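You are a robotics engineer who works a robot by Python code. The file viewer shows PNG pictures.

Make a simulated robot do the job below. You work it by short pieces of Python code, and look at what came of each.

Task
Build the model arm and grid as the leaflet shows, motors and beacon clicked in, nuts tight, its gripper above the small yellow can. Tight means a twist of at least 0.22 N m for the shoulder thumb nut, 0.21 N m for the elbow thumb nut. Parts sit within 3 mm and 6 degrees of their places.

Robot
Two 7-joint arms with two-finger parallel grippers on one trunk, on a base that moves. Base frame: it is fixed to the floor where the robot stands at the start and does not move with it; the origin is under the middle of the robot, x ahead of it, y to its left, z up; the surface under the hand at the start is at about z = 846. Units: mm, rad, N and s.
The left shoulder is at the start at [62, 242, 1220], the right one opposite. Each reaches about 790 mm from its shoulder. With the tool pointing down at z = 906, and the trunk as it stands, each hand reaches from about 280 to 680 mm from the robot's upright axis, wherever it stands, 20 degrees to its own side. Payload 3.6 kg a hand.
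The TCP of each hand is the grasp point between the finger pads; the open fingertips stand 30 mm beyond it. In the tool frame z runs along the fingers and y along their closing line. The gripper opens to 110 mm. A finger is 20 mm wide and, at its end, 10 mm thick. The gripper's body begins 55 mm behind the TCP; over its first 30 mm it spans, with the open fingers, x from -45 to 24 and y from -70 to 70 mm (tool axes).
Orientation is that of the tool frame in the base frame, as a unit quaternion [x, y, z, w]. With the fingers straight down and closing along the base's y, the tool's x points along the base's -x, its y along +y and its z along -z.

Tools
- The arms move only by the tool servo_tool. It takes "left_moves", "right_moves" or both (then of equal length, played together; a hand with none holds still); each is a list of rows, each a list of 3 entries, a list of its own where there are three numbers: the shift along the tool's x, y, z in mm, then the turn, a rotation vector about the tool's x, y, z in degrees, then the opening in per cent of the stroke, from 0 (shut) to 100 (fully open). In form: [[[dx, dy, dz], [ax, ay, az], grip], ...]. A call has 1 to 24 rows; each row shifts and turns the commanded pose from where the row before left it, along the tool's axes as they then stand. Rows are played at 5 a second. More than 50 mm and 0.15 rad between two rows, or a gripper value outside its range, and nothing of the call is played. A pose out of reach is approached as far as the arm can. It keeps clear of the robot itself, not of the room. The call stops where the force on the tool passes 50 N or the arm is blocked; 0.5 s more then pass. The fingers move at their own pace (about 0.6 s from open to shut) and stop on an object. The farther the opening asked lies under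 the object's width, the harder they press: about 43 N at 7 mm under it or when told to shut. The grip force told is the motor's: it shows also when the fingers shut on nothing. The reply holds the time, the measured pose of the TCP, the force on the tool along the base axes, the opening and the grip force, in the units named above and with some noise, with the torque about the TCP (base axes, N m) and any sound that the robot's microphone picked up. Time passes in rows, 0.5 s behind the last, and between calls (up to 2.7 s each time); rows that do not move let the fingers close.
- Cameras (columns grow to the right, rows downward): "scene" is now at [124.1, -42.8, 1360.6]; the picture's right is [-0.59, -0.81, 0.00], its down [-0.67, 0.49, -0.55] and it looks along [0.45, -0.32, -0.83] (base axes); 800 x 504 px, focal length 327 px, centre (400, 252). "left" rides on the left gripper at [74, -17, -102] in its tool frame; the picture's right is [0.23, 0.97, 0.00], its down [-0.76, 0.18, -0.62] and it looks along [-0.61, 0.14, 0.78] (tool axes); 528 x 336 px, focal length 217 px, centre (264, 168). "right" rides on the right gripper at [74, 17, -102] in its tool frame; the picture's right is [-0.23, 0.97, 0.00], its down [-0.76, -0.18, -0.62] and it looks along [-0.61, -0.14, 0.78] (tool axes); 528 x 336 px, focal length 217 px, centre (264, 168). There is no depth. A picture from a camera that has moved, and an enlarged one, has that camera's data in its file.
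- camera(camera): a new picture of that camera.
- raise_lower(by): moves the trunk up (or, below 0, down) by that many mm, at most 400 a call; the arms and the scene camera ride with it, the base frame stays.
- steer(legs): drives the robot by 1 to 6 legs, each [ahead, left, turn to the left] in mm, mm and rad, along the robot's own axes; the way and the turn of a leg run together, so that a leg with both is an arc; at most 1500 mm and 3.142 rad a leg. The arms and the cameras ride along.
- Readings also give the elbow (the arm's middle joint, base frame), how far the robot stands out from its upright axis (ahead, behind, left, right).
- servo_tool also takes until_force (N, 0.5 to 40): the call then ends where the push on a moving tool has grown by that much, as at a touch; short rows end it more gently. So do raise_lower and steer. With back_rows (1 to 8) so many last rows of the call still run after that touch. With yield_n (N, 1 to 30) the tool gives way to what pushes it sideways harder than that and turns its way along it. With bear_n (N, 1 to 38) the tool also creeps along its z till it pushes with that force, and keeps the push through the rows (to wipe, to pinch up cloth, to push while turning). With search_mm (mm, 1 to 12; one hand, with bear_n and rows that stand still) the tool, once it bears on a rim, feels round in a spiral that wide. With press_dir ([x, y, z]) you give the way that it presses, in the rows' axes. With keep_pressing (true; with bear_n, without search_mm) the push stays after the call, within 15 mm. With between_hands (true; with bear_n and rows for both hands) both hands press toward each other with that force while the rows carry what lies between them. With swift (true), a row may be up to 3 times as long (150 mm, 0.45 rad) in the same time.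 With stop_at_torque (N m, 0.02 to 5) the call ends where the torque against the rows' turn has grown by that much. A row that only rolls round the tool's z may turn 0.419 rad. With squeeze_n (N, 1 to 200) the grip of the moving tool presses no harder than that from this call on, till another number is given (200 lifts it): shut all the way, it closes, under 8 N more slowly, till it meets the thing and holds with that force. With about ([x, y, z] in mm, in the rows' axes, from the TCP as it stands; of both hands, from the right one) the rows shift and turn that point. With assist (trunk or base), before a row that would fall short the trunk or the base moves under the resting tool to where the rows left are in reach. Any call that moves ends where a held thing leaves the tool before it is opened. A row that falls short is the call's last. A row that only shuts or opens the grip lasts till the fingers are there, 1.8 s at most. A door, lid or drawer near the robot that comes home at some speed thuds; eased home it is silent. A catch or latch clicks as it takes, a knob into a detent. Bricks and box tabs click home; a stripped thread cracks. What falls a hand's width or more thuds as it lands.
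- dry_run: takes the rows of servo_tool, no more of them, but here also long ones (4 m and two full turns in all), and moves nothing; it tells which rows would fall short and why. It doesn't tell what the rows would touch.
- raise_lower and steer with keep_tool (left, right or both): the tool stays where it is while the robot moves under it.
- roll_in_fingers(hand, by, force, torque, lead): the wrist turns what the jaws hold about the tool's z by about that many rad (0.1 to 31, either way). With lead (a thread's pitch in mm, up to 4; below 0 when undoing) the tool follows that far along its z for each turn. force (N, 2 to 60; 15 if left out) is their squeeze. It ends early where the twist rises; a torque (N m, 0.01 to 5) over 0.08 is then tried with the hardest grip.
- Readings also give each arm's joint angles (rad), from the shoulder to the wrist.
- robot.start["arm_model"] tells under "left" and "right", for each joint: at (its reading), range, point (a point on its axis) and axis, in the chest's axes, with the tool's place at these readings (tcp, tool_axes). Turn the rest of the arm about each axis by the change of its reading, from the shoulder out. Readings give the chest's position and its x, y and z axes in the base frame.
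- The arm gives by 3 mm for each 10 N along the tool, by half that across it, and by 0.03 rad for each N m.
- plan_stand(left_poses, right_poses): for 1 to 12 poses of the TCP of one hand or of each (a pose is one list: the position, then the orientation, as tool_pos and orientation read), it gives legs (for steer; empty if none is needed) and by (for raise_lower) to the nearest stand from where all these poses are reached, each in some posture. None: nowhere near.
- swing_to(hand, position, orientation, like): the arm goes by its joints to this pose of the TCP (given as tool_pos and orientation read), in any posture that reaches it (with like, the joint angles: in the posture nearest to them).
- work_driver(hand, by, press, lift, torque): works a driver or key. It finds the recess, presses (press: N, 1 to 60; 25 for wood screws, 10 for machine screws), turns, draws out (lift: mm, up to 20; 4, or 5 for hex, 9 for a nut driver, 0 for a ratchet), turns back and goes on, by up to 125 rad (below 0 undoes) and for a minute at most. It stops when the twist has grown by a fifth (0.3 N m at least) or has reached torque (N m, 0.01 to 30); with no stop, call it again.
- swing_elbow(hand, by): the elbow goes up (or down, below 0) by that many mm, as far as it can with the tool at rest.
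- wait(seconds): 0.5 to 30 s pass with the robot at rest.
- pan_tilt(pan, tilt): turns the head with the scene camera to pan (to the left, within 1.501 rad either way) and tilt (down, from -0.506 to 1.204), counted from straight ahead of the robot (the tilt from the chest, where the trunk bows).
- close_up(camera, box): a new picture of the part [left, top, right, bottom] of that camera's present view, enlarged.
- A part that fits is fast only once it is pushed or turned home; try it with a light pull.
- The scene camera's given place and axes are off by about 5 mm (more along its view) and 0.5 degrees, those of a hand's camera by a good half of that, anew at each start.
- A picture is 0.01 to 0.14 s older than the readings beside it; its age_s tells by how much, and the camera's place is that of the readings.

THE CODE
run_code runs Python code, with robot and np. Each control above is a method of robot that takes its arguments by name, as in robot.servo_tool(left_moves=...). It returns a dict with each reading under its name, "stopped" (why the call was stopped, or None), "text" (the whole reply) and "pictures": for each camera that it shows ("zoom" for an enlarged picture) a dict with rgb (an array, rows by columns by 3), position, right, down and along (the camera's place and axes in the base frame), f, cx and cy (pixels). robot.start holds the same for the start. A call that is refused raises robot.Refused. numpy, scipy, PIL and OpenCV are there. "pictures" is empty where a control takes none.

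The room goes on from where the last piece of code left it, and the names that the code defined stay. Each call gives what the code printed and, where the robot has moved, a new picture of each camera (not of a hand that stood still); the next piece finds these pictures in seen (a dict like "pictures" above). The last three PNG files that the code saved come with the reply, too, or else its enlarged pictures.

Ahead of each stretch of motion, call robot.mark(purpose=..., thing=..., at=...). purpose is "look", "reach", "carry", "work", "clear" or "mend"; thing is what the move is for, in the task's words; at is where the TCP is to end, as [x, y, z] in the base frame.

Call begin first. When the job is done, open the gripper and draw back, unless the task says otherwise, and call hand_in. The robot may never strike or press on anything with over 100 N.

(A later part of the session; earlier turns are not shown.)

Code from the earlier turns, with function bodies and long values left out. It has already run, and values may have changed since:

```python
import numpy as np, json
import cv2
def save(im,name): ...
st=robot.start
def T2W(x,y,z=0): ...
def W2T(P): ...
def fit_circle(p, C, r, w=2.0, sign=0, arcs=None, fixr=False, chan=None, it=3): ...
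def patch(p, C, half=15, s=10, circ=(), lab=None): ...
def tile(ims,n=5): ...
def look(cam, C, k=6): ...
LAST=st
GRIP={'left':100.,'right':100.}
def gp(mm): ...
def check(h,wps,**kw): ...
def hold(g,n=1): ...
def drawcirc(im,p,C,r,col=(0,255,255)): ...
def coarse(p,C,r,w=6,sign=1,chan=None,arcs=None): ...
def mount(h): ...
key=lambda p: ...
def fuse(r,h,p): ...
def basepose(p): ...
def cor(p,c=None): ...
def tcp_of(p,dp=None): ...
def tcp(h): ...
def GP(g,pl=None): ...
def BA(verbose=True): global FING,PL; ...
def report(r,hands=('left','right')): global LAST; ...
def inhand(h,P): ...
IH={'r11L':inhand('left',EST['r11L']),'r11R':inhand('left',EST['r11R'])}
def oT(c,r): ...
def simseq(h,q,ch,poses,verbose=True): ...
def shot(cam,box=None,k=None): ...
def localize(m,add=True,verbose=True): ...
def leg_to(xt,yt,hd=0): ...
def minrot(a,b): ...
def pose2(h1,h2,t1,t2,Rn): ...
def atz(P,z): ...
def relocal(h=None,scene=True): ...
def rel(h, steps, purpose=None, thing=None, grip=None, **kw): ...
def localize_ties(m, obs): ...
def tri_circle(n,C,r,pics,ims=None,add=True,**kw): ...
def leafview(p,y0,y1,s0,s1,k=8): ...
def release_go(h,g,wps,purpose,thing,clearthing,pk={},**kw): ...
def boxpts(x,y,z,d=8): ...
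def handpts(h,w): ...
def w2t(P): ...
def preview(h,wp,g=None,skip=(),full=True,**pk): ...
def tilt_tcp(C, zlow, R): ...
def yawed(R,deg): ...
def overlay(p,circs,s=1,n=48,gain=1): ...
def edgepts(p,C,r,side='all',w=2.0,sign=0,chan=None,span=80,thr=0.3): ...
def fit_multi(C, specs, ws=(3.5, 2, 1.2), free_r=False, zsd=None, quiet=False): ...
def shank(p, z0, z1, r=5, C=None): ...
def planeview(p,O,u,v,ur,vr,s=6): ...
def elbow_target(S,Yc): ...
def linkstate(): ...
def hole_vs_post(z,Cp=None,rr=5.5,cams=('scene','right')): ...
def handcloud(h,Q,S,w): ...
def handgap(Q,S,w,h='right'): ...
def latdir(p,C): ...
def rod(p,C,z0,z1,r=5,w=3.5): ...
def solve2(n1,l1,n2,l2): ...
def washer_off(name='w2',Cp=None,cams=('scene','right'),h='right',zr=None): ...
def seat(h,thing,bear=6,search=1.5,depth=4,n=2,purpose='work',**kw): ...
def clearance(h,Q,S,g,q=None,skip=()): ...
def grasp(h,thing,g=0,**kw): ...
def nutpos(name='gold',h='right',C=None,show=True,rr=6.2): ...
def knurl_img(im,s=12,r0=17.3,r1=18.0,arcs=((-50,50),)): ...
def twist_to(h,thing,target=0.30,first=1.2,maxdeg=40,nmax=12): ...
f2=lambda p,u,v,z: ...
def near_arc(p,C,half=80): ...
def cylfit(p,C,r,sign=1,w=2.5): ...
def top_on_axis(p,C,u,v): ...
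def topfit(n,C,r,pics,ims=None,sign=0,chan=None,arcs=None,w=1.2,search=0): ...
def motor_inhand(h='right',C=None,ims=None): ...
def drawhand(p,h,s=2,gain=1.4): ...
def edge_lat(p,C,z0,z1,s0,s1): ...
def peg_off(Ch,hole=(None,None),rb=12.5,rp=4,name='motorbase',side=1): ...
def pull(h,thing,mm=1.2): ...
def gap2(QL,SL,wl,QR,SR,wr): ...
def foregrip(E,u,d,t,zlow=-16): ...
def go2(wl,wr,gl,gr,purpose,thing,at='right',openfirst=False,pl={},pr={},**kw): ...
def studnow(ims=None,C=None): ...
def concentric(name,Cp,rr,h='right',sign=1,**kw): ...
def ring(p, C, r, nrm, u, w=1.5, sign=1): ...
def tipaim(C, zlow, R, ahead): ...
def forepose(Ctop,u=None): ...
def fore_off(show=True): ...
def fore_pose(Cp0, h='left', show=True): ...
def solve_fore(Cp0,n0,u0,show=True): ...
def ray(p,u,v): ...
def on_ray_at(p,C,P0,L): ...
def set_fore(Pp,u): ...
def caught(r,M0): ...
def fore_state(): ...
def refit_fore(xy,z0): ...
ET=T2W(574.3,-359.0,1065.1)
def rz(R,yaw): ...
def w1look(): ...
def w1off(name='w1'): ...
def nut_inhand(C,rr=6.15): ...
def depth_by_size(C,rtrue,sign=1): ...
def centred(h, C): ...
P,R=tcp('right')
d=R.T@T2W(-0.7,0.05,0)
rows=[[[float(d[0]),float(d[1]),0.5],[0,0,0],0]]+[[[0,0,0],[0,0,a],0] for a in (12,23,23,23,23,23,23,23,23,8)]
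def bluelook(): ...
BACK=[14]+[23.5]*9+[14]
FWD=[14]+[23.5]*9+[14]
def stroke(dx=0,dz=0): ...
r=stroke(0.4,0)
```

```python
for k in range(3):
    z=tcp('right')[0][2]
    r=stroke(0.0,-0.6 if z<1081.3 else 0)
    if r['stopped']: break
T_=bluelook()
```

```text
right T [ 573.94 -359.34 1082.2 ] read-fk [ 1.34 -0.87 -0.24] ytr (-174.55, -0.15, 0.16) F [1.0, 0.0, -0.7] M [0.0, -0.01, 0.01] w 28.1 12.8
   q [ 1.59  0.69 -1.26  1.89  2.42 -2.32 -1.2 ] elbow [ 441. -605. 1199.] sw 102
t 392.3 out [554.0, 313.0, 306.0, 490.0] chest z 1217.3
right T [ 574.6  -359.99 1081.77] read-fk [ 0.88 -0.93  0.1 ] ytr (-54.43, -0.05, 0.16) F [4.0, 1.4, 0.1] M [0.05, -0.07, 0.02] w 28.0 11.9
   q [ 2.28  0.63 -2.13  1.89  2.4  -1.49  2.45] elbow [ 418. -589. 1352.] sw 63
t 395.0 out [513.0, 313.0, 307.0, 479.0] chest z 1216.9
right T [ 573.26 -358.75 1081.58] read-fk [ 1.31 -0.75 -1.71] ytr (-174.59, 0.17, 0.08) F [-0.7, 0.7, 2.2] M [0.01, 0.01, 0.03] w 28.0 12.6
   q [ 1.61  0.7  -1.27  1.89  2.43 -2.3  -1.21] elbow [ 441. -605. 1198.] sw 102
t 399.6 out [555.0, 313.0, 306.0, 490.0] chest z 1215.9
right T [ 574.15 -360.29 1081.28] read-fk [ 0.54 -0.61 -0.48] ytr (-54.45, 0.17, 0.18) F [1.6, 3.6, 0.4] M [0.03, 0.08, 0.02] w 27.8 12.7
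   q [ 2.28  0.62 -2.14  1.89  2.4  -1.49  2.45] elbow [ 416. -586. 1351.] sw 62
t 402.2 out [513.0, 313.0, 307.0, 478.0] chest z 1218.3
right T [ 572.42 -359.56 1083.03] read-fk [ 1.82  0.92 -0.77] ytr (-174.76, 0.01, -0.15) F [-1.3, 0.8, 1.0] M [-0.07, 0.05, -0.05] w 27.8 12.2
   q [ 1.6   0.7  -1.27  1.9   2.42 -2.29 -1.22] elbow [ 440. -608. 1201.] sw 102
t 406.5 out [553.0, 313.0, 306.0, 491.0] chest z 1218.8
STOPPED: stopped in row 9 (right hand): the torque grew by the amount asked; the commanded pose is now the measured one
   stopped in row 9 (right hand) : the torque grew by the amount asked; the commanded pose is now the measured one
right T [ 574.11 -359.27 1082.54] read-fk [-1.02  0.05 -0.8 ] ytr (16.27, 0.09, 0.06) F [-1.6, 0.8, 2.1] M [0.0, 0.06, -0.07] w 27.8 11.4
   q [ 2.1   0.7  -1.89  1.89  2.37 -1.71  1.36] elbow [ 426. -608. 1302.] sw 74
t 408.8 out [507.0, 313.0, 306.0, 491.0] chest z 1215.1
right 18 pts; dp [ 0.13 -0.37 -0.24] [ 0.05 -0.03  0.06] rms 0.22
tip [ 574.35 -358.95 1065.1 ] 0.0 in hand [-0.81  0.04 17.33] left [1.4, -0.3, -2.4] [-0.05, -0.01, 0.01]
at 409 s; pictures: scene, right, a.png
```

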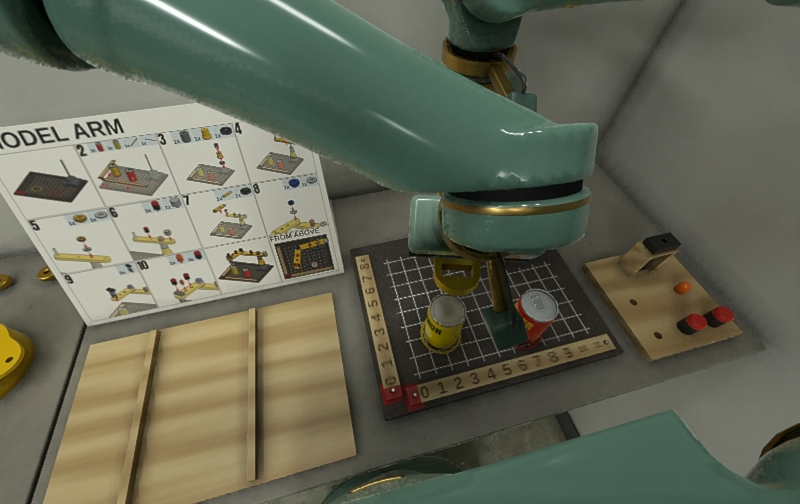

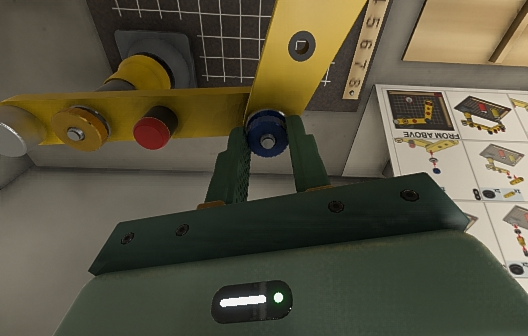

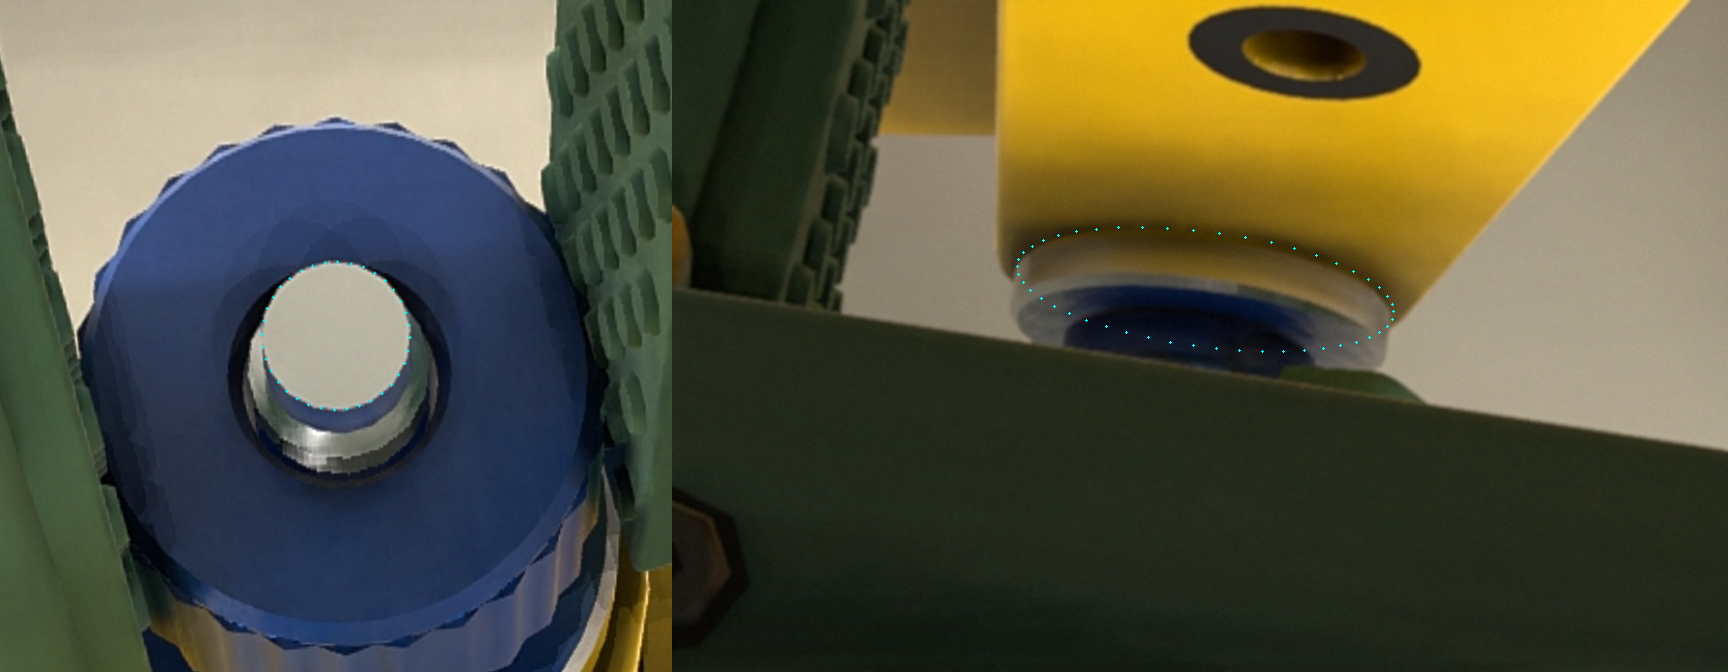

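```python
print(LAST['text'])
P,R=tcp('right');robot.mark(purpose='work',thing='elbow thumb nut',at=[float(v) for v in P])
r=robot.servo_tool(right_moves=[[[0,0,0],[0,0,0.6],GRIP['right']],[[0,0,0],[0,0,0.6],GRIP['right']]],squeeze_n=30,stop_at_torque=0.45);report(r)
print(r['text'])
```

```text
clock: 408.8
left_tool_pos: [410.1, -389.8, 1054.2]
left_orientation: [0.217, 0.951, -0.049, 0.217]
left_force: [1.4, -0.3, -2.4]
left_wrist_torque: [-0.05, -0.01, 0.01]
left_gripper_width: 49.0
left_grip_force: 43.0
left_joint angles: [2.18, -0.237, -1.831, 1.85, -2.063, 1.4, -1.703]
left_elbow: [442.3, -110.1, 1347.3]
right_tool_pos: [514.3, -439.7, 1082.1]
right_orientation: [-0.069, 0.998, 0.001, 0.0]
right_force: [-1.6, 0.8, 2.1]
right_wrist_torque: [0.0, 0.06, -0.07]
right_gripper_width: 27.8
right_grip_force: 11.4
right_joint angles: [2.101, 0.696, -1.892, 1.894, 2.37, -1.71, 1.361]
right_elbow: [332.1, -664.0, 1301.5]
right joints allow a turn about the tool's z of: [2.094, -5.061]
trunk travel left (down, up): [-328.0, 435.0]
robot x, y, heading: [94.4, -203.6, -0.151]
stands out: [507.0, 313.0, 306.0, 491.0]
chest position: [138.3, -207.3, 1215.1]
chest axes: [[0.9811, -0.1492, -0.1235], [0.1504, 0.9886, 0.0001], [0.1221, -0.0187, 0.9923]]
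head pan, tilt: [-0.248, 0.949]
stopped in row 9 (right hand): the torque grew by the amount asked; the commanded pose is now the measured one
left T [ 463.38 -324.45 1054.77] read-fk [-0.48 -1.28 -0.91] ytr (-17.24, 25.77, -0.02) F [1.4, -1.5, -2.5] M [-0.04, -0.01, 0.04] w 49.0 43.2
   q [ 2.18 -0.24 -1.83  1.85 -2.06  1.4  -1.7 ] elbow [ 454.  -44. 1347.] sw 56
right T [ 573.95 -359.22 1082.25] read-fk [-0.57  0.03 -0.19] ytr (15.86, 0.03, 0.15) F [-3.1, 0.8, 0.7] M [0.02, -0.04, 0.12] w 27.1 28.1
   q [ 2.1   0.7  -1.89  1.89  2.37 -1.71  1.37] elbow [ 426. -608. 1302.] sw 74
t 409.3 out [507.0, 313.0, 306.0, 491.0] chest z 1215.1
clock: 409.3
left_tool_pos: [410.1, -389.7, 1054.2]
left_orientation: [0.218, 0.95, -0.049, 0.217]
left_force: [1.4, -1.5, -2.5]
left_wrist_torque: [-0.04, -0.01, 0.04]
left_gripper_width: 49.0
left_grip_force: 43.2
left_joint angles: [2.18, -0.237, -1.831, 1.852, -2.063, 1.4, -1.703]
left_elbow: [442.3, -110.1, 1347.3]
right_tool_pos: [514.3, -439.7, 1082.1]
right_orientation: [-0.064, 0.998, 0.001, 0.0]
right_force: [-3.1, 0.8, 0.7]
right_wrist_torque: [0.02, -0.04, 0.12]
right_gripper_width: 27.1
right_grip_force: 28.1
right_joint angles: [2.101, 0.696, -1.894, 1.894, 2.372, -1.709, 1.368]
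right_elbow: [332.1, -664.0, 1301.5]
right joints allow a turn about the tool's z of: [2.094, -5.061]
trunk travel left (down, up): [-328.0, 435.0]
robot x, y, heading: [94.5, -203.5, -0.151]
stands out: [507.0, 313.0, 306.0, 491.0]
chest position: [138.3, -207.3, 1215.1]
chest axes: [[0.9811, -0.1489, -0.1235], [0.1501, 0.9887, 0.0002], [0.1221, -0.0187, 0.9923]]
head pan, tilt: [-0.248, 0.949]
at 409 s; pictures: scene
```

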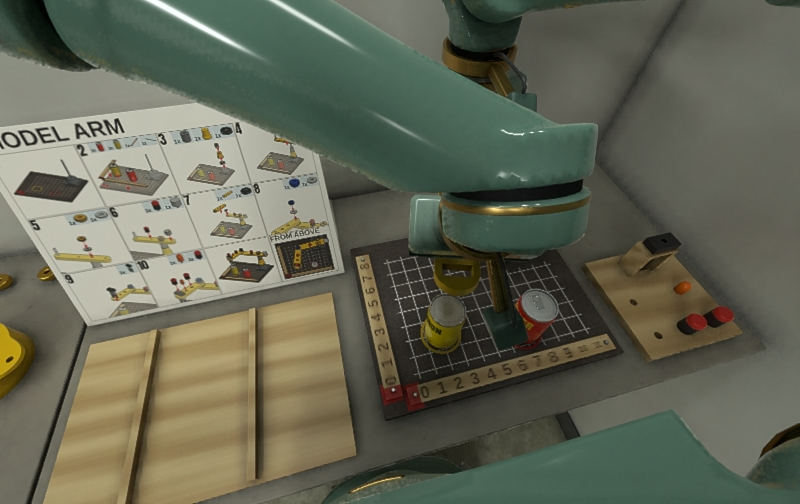

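```python
r=twist_to('right','elbow thumb nut',target=0.28,first=0.8,maxdeg=30,nmax=8)
```

```text
0 0.8 M [-0.05, -0.03, 0.06] F [-2.4, 2.0, 0.5] w 27.1 28.4 None []
1 2.4 M [0.03, 0.02, 0.08] F [-2.6, 2.3, 1.0] w 27.1 28.4 None []
2 6.4 M [-0.02, -0.03, 0.13] F [-3.4, 1.3, 1.6] w 27.1 27.9 None []
3 10.4 M [0.0, 0.0, 0.17] F [-2.3, 1.6, 4.2] w 27.1 28.5 None []
4 14.4 M [0.01, -0.02, 0.16] F [-3.1, 0.9, 0.9] w 27.1 28.5 None []
5 18.4 M [-0.01, 0.07, 0.23] F [-3.0, 1.5, 1.9] w 27.1 28.8 None []
6 21.9 M [0.01, -0.01, 0.22] F [-2.1, 1.0, 0.2] w 27.1 28.5 None []
7 25.9 M [-0.01, 0.07, 0.28] F [-3.0, 0.6, 1.5] w 27.4 28.6 None []
left T [ 463.61 -324.3  1054.73] read-fk [-0.55 -0.62 -0.81] ytr (-17.42, 25.78, -0.06) F [2.6, -0.5, -2.1] M [-0.06, 0.0, -0.06] w 49.0 42.7
   q [ 2.18 -0.24 -1.83  1.85 -2.06  1.4  -1.71] elbow [ 451.  -44. 1344.] sw 56
right T [ 574.29 -358.79 1082.67] read-fk [-1.12  0.19 -1.08] ytr (-9.79, 0.09, 0.05) F [-3.0, 0.6, 1.5] M [-0.01, 0.07, 0.28] w 27.4 28.6
   q [ 2.17  0.67 -1.99  1.89  2.38 -1.63  1.76] elbow [ 421. -601. 1324.] sw 70
t 415.3 out [507.0, 313.0, 306.0, 487.0] chest z 1215.2
at 415 s; pictures: scene, right
```

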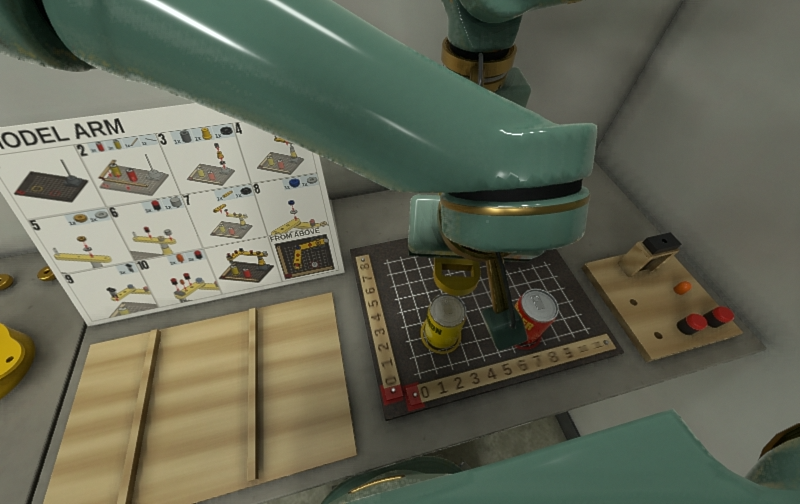

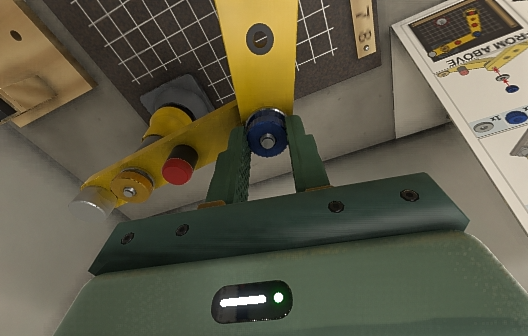

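```python
Ms=[]
for i in range(4):
    r=robot.wait(seconds=0.5);Ms.append(r['right_wrist_torque']+r['left_wrist_torque'])
print(np.array(Ms),np.mean(Ms,0));report(r)
```

```text
[[-0.02  0.09  0.2  -0.06  0.   -0.07]
 [-0.03  0.06  0.15 -0.05  0.   -0.04]
 [-0.02  0.07  0.16 -0.03 -0.02 -0.06]
 [-0.04  0.07  0.13 -0.03  0.03 -0.05]] [-0.03  0.07  0.16 -0.04  0.   -0.06]
   left_mean force : [1.93, -0.7, -1.18]
   right_mean force : [-2.97, 0.79, 1.21]
left T [ 463.74 -324.4  1054.96] read-fk [-0.93 -0.83 -1.25] ytr (-17.34, 25.83, -0.07) F [2.5, -0.8, -2.4] M [-0.03, 0.03, -0.05] w 49.0 42.8
   q [ 2.18 -0.24 -1.83  1.85 -2.06  1.4  -1.7 ] elbow [ 451.  -44. 1344.] sw 56
right T [ 574.34 -358.9  1082.03] read-fk [-1.    0.49 -0.38] ytr (-10.08, 0.08, 0.09) F [-3.4, 0.9, 1.2] M [-0.04, 0.07, 0.13] w 27.1 28.6
   q [ 2.17  0.67 -1.99  1.89  2.38 -1.63  1.77] elbow [ 421. -601. 1324.] sw 70
t 417.3 out [508.0, 313.0, 306.0, 487.0] chest z 1215.1
at 417 s; pictures: scene
```

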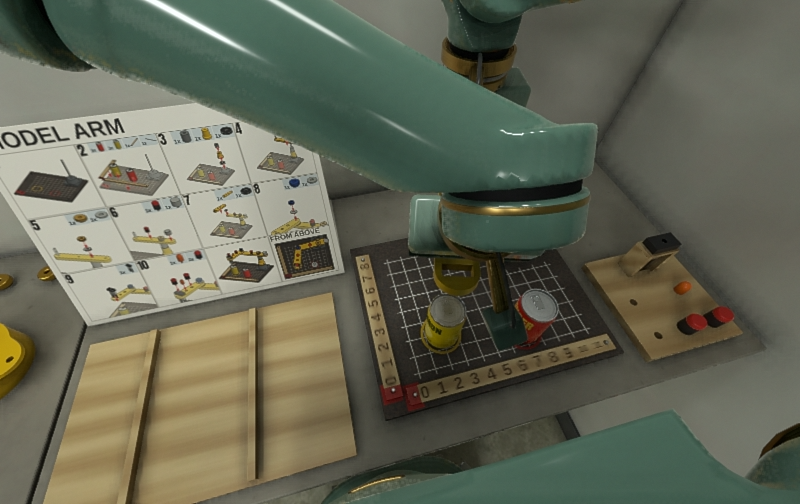

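```python
def twist2(h,thing,steps,target=0.33):
    P,R=tcp(h);robot.mark(purpose='work',thing=thing,at=[float(v) for v in P]);tot=0;hist=[]
    for a in steps:
        n=max(1,int(np.ceil(a/1.5)))
        r=robot.servo_tool(**{h+'_moves':[[[0,0,0],[0,0,a/n],GRIP[h]] for _ in range(n)]},stop_at_torque=0.35);tot+=a
        M=r[h+'_wrist_torque'][2];hist.append(M)
        print(round(tot,2),'M',r[h+'_wrist_torque'],'Ml',r['left_wrist_torque'][2],'F',r[h+'_force'],'w',r[h+'_gripper_width'],r['stopped'],[(k,v) for k,v in r.items() if 'sound' in k or 'hear' in k])
        if r['stopped'] or M>=target+0.04 or (len(hist)>1 and np.mean(hist[-2:])>=target): break
    report(r);return r
p0=seen['right'] if 'right' in seen else None
z0=robot.close_up(camera='right',box=[226,95,306,175])['pictures']['zoom']['rgb']
r=twist2('right','elbow thumb nut',[3,3,3,3,3],target=0.31)
z1=robot.close_up(camera='right',box=[226,95,306,175])['pictures']['zoom']['rgb']
from PIL import Image
Image.fromarray(np.hstack([z0,z1])).save('nutz.png')
```

```text
3 M [0.04, -0.02, 0.35] Ml -0.05 F [-0.9, -0.9, 1.9] w 27.2 None []
left T [ 463.58 -324.18 1054.74] read-fk [-0.62 -1.08 -1.01] ytr (-17.38, 25.81, -0.06) F [2.1, 0.4, -1.6] M [-0.07, -0.02, -0.05] w 49.0 43.1
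   q [ 2.18 -0.24 -1.83  1.85 -2.06  1.4  -1.7 ] elbow [ 451.  -44. 1344.] sw 56
right T [ 574.33 -358.66 1082.2 ] read-fk [-0.75  0.12 -0.41] ytr (-12.77, -0.04, -0.01) F [-0.9, -0.9, 1.9] M [0.04, -0.02, 0.35] w 27.2 28.7
   q [ 2.18  0.67 -2.    1.89  2.39 -1.62  1.81] elbow [ 420. -602. 1325.] sw 69
t 418.0 out [508.0, 313.0, 306.0, 487.0] chest z 1215.1
at 418 s; pictures: scene, nutz.png
```

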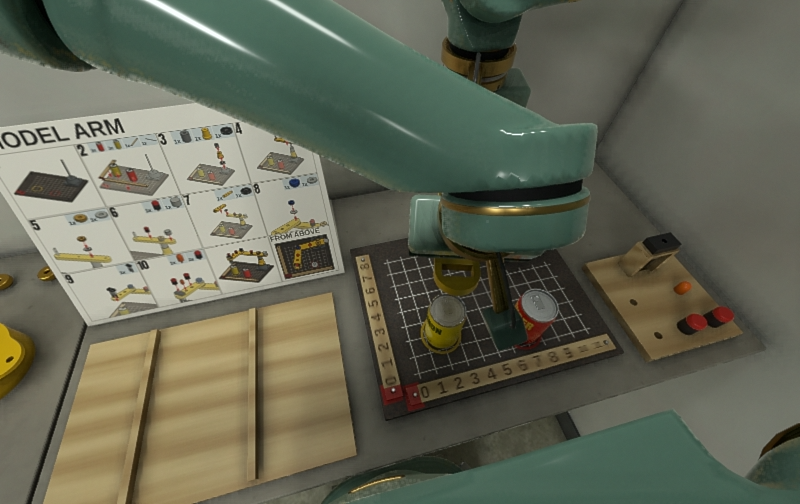

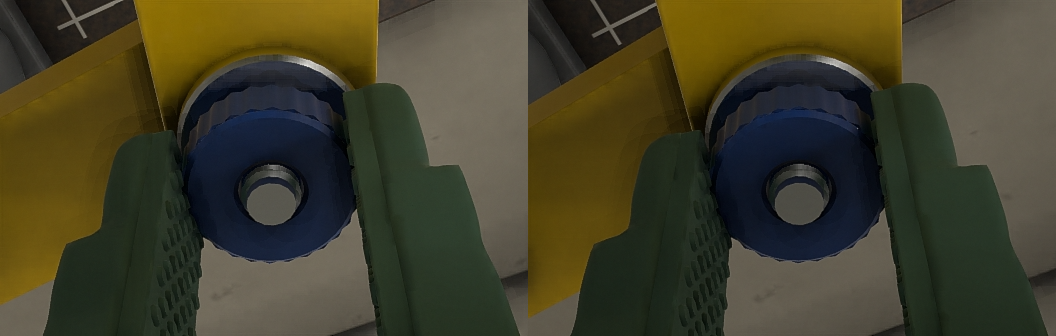

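```python
Ms=[]
for i in range(3):
    r=robot.wait(seconds=0.5);Ms.append(r['right_wrist_torque']+r['left_wrist_torque'])
print(np.array(Ms),np.mean(Ms,0));report(r)
```

```text
[[-0.02 -0.04  0.19 -0.05  0.02 -0.06]
 [ 0.   -0.03  0.15 -0.06 -0.06 -0.06]
 [ 0.   -0.05  0.15 -0.05 -0.03  0.  ]] [-0.01 -0.04  0.16 -0.05 -0.02 -0.04]
   left_mean force : [0.52, 0.11, -1.67]
   right_mean force : [1.38, -0.68, 1.88]
left T [ 463.56 -324.25 1054.72] read-fk [-0.62 -0.95 -0.97] ytr (-17.39, 25.81, -0.06) F [0.2, -0.1, -1.8] M [-0.05, -0.03, 0.0] w 49.0 42.9
   q [ 2.18 -0.24 -1.83  1.85 -2.06  1.4  -1.7 ] elbow [ 451.  -44. 1344.] sw 56
right T [ 574.32 -358.59 1082.11] read-fk [-0.74 -0.06 -0.35] ytr (-13.13, -0.06, 0.01) F [0.9, -0.3, 2.7] M [0.0, -0.05, 0.15] w 27.2 28.5
   q [ 2.18  0.67 -2.    1.89  2.39 -1.62  1.81] elbow [ 420. -602. 1325.] sw 69
t 419.5 out [508.0, 313.0, 306.0, 487.0] chest z 1215.1
at 419 s; pictures: scene
```

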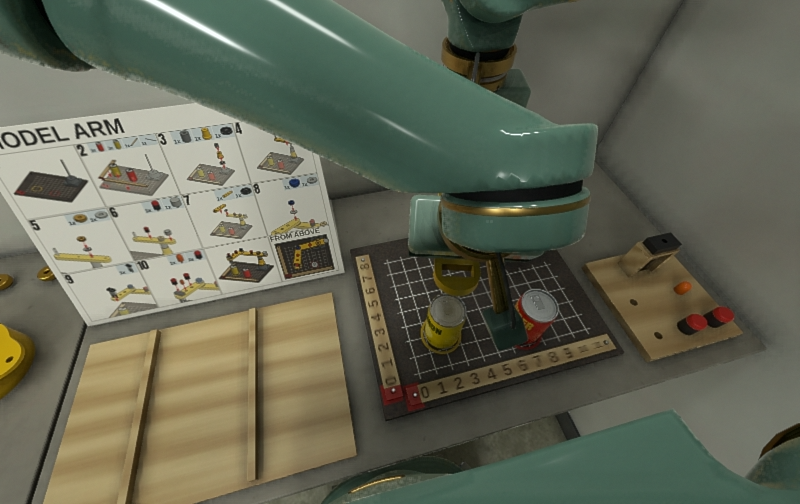

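```python
import cv2
z2=robot.close_up(camera='right',box=[226,95,306,175])['pictures']['zoom']['rgb']
print(z0.shape,z1.shape,z2.shape)
def enh(a,box=(170,60,370,280),s=3):
    c=a[box[1]:box[3],box[0]:box[2]].astype(float)
    c=np.clip(c*2.6,0,255).astype(np.uint8)
    return cv2.resize(c,None,fx=s,fy=s,interpolation=cv2.INTER_CUBIC)
Image.fromarray(np.hstack([enh(z0),enh(z1),enh(z2)])).save('nutz.png')
```

```text
(336, 528, 3) (336, 528, 3) (336, 528, 3)
at 419 s; pictures: nutz.png
```

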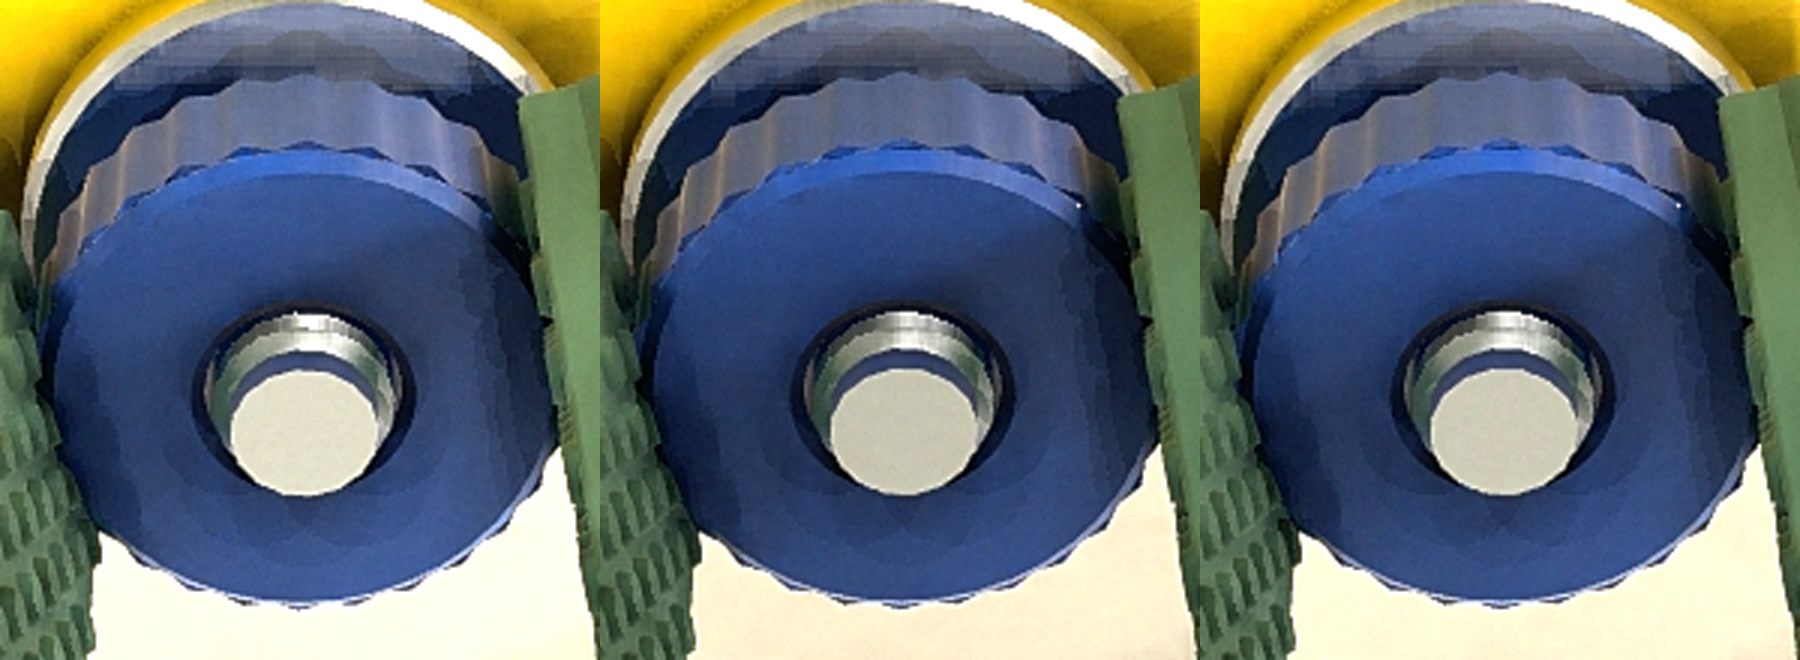

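```python
ZS=[z2]
P,R=tcp('right');robot.mark(purpose='work',thing='elbow thumb nut',at=[float(v) for v in P])
r=robot.servo_tool(right_moves=[[[0,0,0],[0,0,0.5],0.] for _ in range(3)]+hold(0.,3),squeeze_n=200,stop_at_torque=0.35);GRIP['right']=0.;report(r)
ZS.append(robot.close_up(camera='right',box=[226,95,306,175])['pictures']['zoom']['rgb'])
Image.fromarray(np.hstack([enh(z) for z in ZS[-3:]])).save('nutz.png')
```

```text
left_mean force : [2.44, -0.12, -1.82]
   right_mean force : [-1.69, 0.63, 1.43]
left T [ 463.61 -324.25 1054.65] read-fk [-0.73 -0.74 -0.81] ytr (-17.42, 25.79, -0.07) F [2.4, -1.5, -1.5] M [-0.1, 0.03, -0.24] w 49.0 43.5
   q [ 2.18 -0.24 -1.83  1.85 -2.06  1.4  -1.71] elbow [ 451.  -44. 1344.] sw 56
right T [ 574.37 -358.63 1082.58] read-fk [-1.04 -0.08 -1.19] ytr (-14.58, 0.23, 0.1) F [-2.3, 0.9, 1.7] M [-0.08, 0.06, 0.2] w 26.6 42.6
   q [ 2.19  0.67 -2.    1.9   2.38 -1.61  1.84] elbow [ 421. -599. 1328.] sw 69
t 421.1 out [507.0, 313.0, 306.0, 486.0] chest z 1215.1
at 421 s; pictures: scene, nutz.png
```

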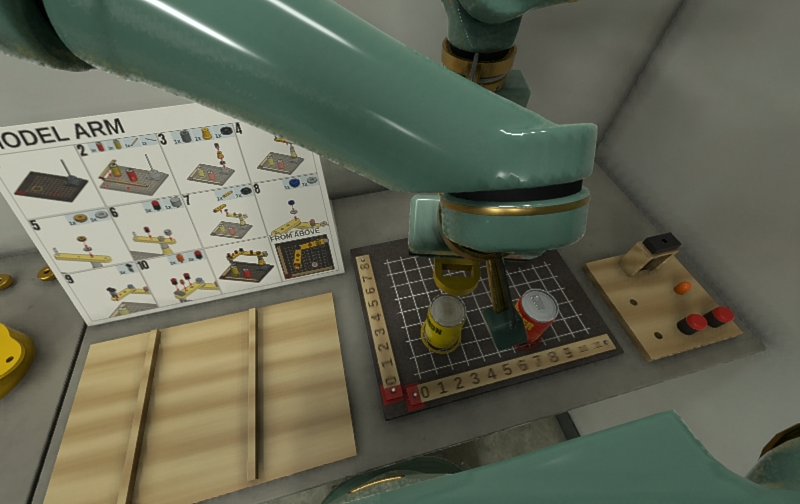

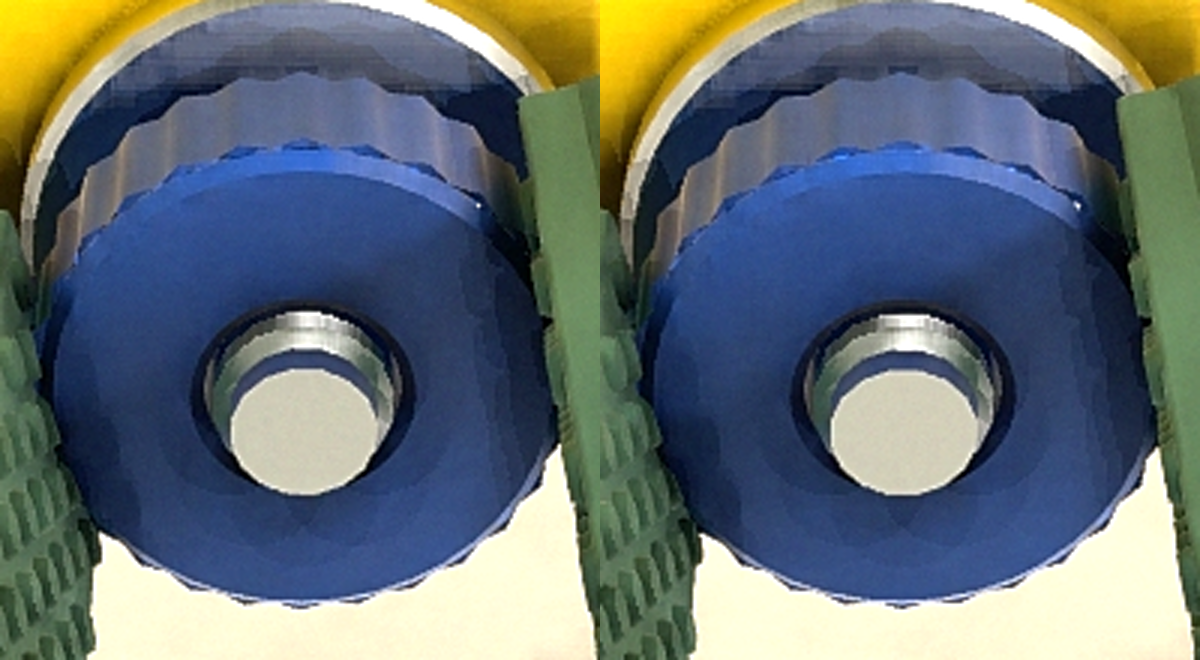

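```python
def knurl_shift(a,b):
    # rotation of the knurl's lower edge between two zooms, deg (positive: the nut lags)
    def prof(z):
        g=cv2.GaussianBlur(z.astype(np.float32).mean(2),(0,0),0.8);an=np.radians(np.arange(-45,45,0.2));rr=np.arange(96,114,0.5)
        X=270.5+np.sin(an)[None]*rr[:,None]*0.80;Y=192-np.cos(an)[None]*rr[:,None]
        return cv2.remap(g,X.astype(np.float32),Y.astype(np.float32),cv2.INTER_LINEAR)
    A,B=prof(a),prof(b)
    A=A-cv2.blur(A,(81,1));B=B-cv2.blur(B,(81,1))
    s=[(A[:,50:-50]*np.roll(B,k,1)[:,50:-50]).sum() for k in range(-35,36)]
    return (np.argmax(s)-35)*0.2
print(knurl_shift(z0,z1),knurl_shift(z1,z2),knurl_shift(z2,ZS[-1]))
robot.mark(purpose='work',thing='elbow thumb nut',at=[float(v) for v in tcp('right')[0]])
for i in range(5):
    r=robot.servo_tool(right_moves=[[[0,0,0],[0,0,1.5],0.] for _ in range(2)]+hold(0.,3),stop_at_torque=0.35)
    ZS.append(robot.close_up(camera='right',box=[226,95,306,175])['pictures']['zoom']['rgb'])
    M=r['right_wrist_torque'][2]
    print(i,r['right_wrist_torque'],r['left_wrist_torque'],r['right_force'],r['right_gripper_width'],r['stopped'],'slip',knurl_shift(ZS[-2],ZS[-1]),[(k,v) for k,v in r.items() if 'sound' in k or 'hear' in k])
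    if M>=0.29 or r['stopped']: break
report(r)
Image.fromarray(np.hstack([enh(z) for z in ZS[-3:]])).save('nutz.png')
```

```text
0.4 0.0 0.2
0 [-0.13, 0.12, 0.29] [-0.03, -0.04, -0.09] [-3.2, 1.6, -0.2] 26.6 None slip 0.2 []
   left_mean force : [1.76, -0.4, -1.91]
   right_mean force : [-2.27, 1.05, 0.11]
left T [ 463.55 -324.09 1054.8 ] read-fk [-0.43 -1.01 -0.93] ytr (-17.47, 25.81, -0.01) F [1.9, -0.5, -2.2] M [-0.03, -0.04, -0.09] w 49.0 42.8
   q [ 2.18 -0.24 -1.83  1.85 -2.06  1.4  -1.71] elbow [ 451.  -44. 1344.] sw 56
right T [ 574.48 -358.77 1082.61] read-fk [-1.17  0.02 -1.22] ytr (-17.25, 0.09, 0.19) F [-3.2, 1.6, -0.2] M [-0.13, 0.12, 0.29] w 26.6 42.2
   q [ 2.2   0.67 -2.01  1.89  2.38 -1.6   1.88] elbow [ 420. -599. 1329.] sw 68
t 422.2 out [507.0, 313.0, 306.0, 486.0] chest z 1215.1
at 422 s; pictures: scene, nutz.png
```

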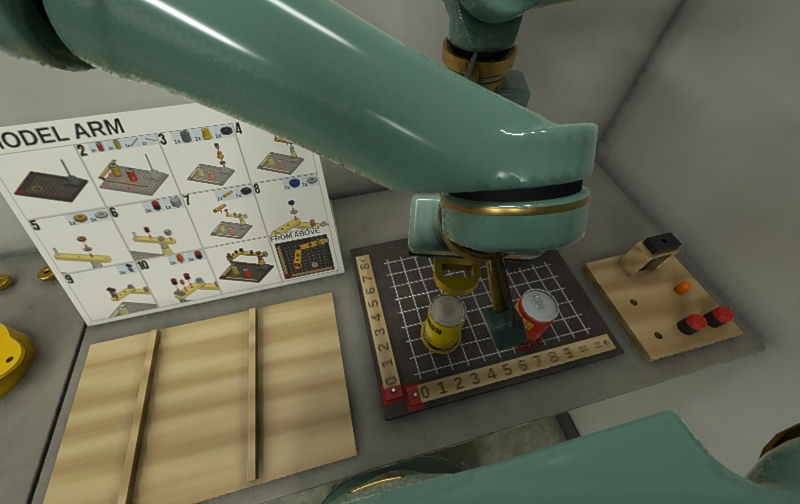

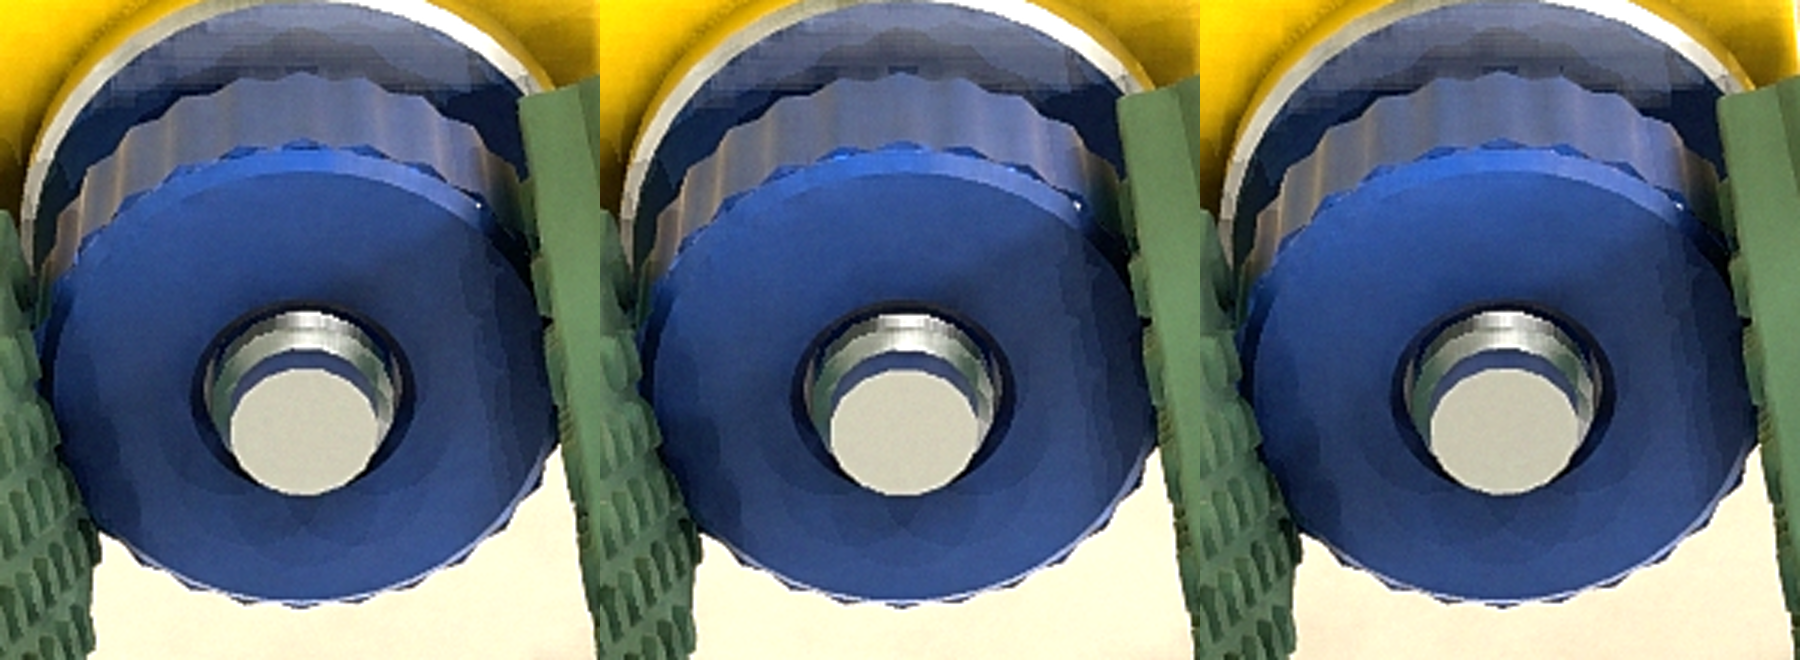

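```python
Ms=[]
for i in range(3):
    r=robot.wait(seconds=0.5);Ms.append(r['right_wrist_torque']+r['left_wrist_torque'])
print(np.array(Ms),np.mean(Ms,0));report(r)
```

```text
[[-0.15  0.09  0.23 -0.01 -0.03 -0.08]
 [-0.09  0.11  0.22 -0.05 -0.01 -0.09]
 [-0.15  0.12  0.2  -0.06 -0.01 -0.06]] [-0.13  0.11  0.22 -0.04 -0.02 -0.08]
   left_mean force : [1.66, -0.31, -1.53]
   right_mean force : [-2.34, 1.45, -0.35]
left T [ 463.85 -324.24 1054.94] read-fk [-1.03 -0.73 -1.22] ytr (-17.43, 25.82, -0.02) F [1.4, -0.8, -1.3] M [-0.06, -0.01, -0.06] w 49.0 42.9
   q [ 2.18 -0.24 -1.83  1.85 -2.06  1.4  -1.71] elbow [ 451.  -44. 1344.] sw 56
right T [ 574.53 -359.14 1082.32] read-fk [-1.05  0.5  -0.65] ytr (-17.51, 0.06, 0.18) F [-2.2, 1.8, 0.0] M [-0.15, 0.12, 0.2] w 26.6 42.6
   q [ 2.2   0.67 -2.02  1.89  2.38 -1.6   1.88] elbow [ 419. -600. 1326.] sw 68
t 423.7 out [507.0, 313.0, 306.0, 486.0] chest z 1215.1
at 424 s; pictures: scene
```

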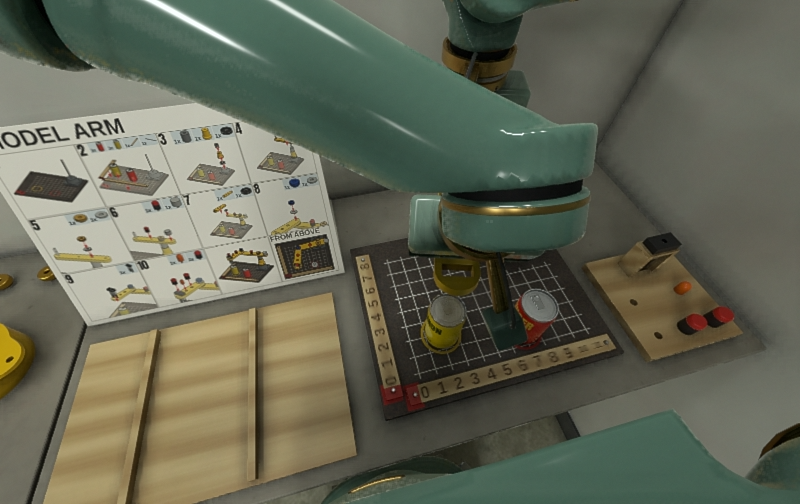

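```python
robot.mark(purpose='work',thing='elbow thumb nut',at=[float(v) for v in tcp('right')[0]])
for i in range(3):
    r=robot.servo_tool(right_moves=[[[0,0,0],[0,0,1.5],0.] for _ in range(2)]+hold(0.,4),stop_at_torque=0.3)
    ZS.append(robot.close_up(camera='right',box=[226,95,306,175])['pictures']['zoom']['rgb'])
    M=r['right_wrist_torque'][2]
    print(i,r['right_wrist_torque'],r['left_wrist_torque'],r['right_force'],r['right_gripper_width'],r['stopped'],'slip',knurl_shift(ZS[-2],ZS[-1]),[(k,v) for k,v in r.items() if 'sound' in k or 'hear' in k])
    if M>=0.32 or r['stopped']: break
Ms=[]
for i in range(2):
    r=robot.wait(seconds=0.5);Ms.append(r['right_wrist_torque']+r['left_wrist_torque'])
print(np.array(Ms),np.mean(Ms,0));report(r)
Image.fromarray(np.hstack([enh(z) for z in ZS[-3:]])).save('nutz.png')
```

```text
0 [0.15, -0.17, 0.26] [-0.46, 0.33, -0.32] [-0.2, -0.4, -0.1] 26.6 None slip 0.2 []
1 [-0.16, 0.16, 0.16] [0.21, -0.23, 0.14] [-1.1, 1.1, 1.0] 26.7 None slip 0.4 []
2 [0.14, -0.21, 0.07] [-0.22, 0.19, -0.15] [-0.7, -0.5, 0.9] 26.7 stopped in row 3 (right hand): the torque grew by the amount asked; the commanded pose is now the measured one slip 0.2 []
[[ 0.18 -0.18  0.11 -0.34  0.31 -0.24]
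 [ 0.16 -0.19  0.1  -0.28  0.22 -0.13]] [ 0.17 -0.18  0.11 -0.31  0.27 -0.18]
   left_mean force : [0.58, 0.66, -1.71]
   right_mean force : [0.5, -0.39, 0.14]
left T [ 463.64 -324.07 1054.74] read-fk [-0.76 -1.3  -0.82] ytr (-17.36, 25.79, 0.0) F [0.3, 1.0, -0.8] M [-0.28, 0.22, -0.13] w 49.0 43.5
   q [ 2.18 -0.24 -1.83  1.85 -2.06  1.4  -1.7 ] elbow [ 450.  -40. 1342.] sw 56
right T [ 574.43 -359.77 1082.22] read-fk [-1.74 -1.51  0.04] ytr (-25.29, 0.05, 0.08) F [0.1, -0.5, -0.5] M [0.16, -0.19, 0.1] w 26.7 43.0
   q [ 2.22  0.66 -2.05  1.89  2.39 -1.58  2.  ] elbow [ 420. -596. 1332.] sw 67
t 429.2 out [508.0, 313.0, 306.0, 484.0] chest z 1215.1
at 429 s; pictures: scene, right, nutz.png
```

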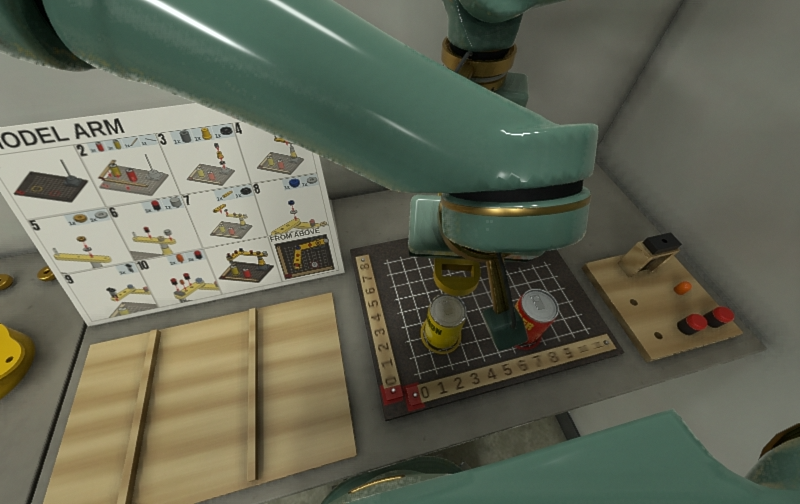

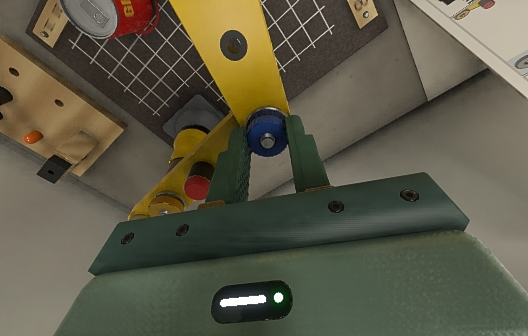

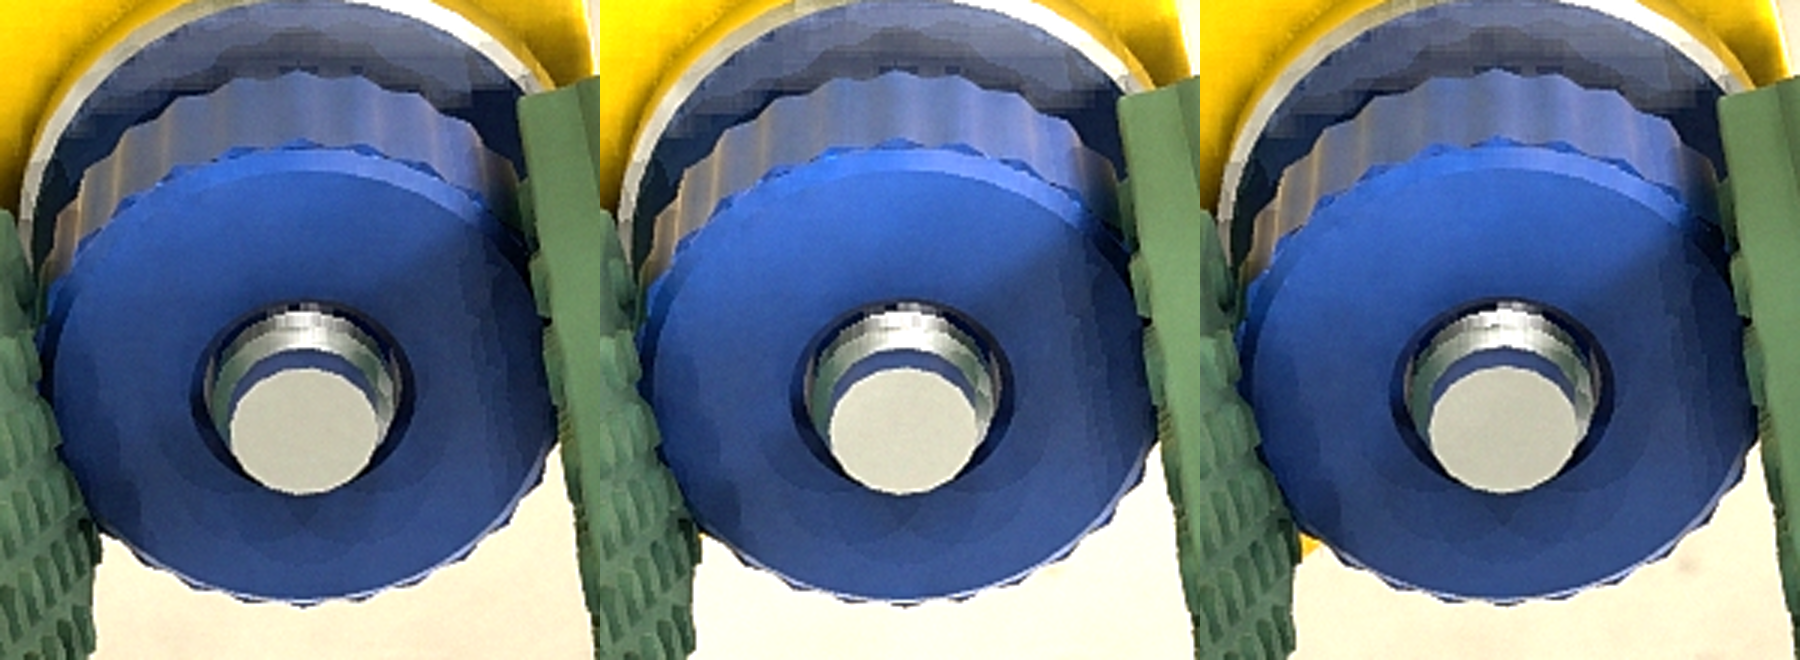

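```python
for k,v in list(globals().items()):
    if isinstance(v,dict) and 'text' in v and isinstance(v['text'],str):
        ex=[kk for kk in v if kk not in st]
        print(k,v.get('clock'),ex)
import os,glob
print(os.listdir('.')[:10],len(os.listdir('.')))
Ms=[]
for i in range(3):
    r=robot.wait(seconds=0.5);Ms.append(r['right_wrist_torque']+r['left_wrist_torque']+r['right_force']+r['left_force'])
print(np.array(Ms),np.mean(Ms,0));report(r)
```

```text
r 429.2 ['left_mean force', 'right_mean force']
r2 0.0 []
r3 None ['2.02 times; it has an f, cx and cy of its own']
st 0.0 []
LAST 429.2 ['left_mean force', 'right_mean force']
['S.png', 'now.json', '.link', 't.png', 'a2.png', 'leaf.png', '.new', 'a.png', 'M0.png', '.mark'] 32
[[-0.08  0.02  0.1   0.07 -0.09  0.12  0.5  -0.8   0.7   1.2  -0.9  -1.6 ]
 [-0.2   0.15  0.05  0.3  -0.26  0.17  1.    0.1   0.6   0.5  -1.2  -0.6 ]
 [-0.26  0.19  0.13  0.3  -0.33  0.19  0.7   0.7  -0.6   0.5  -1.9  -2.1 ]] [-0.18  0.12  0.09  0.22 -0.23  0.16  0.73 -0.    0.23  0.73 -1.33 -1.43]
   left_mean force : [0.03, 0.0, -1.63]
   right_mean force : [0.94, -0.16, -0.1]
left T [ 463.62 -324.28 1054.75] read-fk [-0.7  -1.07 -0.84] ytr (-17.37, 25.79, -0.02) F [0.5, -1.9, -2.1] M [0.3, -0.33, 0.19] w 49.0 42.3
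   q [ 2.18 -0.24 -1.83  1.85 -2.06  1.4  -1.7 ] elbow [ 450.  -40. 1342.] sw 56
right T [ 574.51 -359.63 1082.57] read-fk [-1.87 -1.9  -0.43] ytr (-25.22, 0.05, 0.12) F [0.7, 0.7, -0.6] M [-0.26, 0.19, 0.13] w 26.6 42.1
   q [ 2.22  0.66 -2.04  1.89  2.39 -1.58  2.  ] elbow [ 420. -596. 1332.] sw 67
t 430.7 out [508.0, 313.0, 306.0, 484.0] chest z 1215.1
at 431 s; pictures: scene
```

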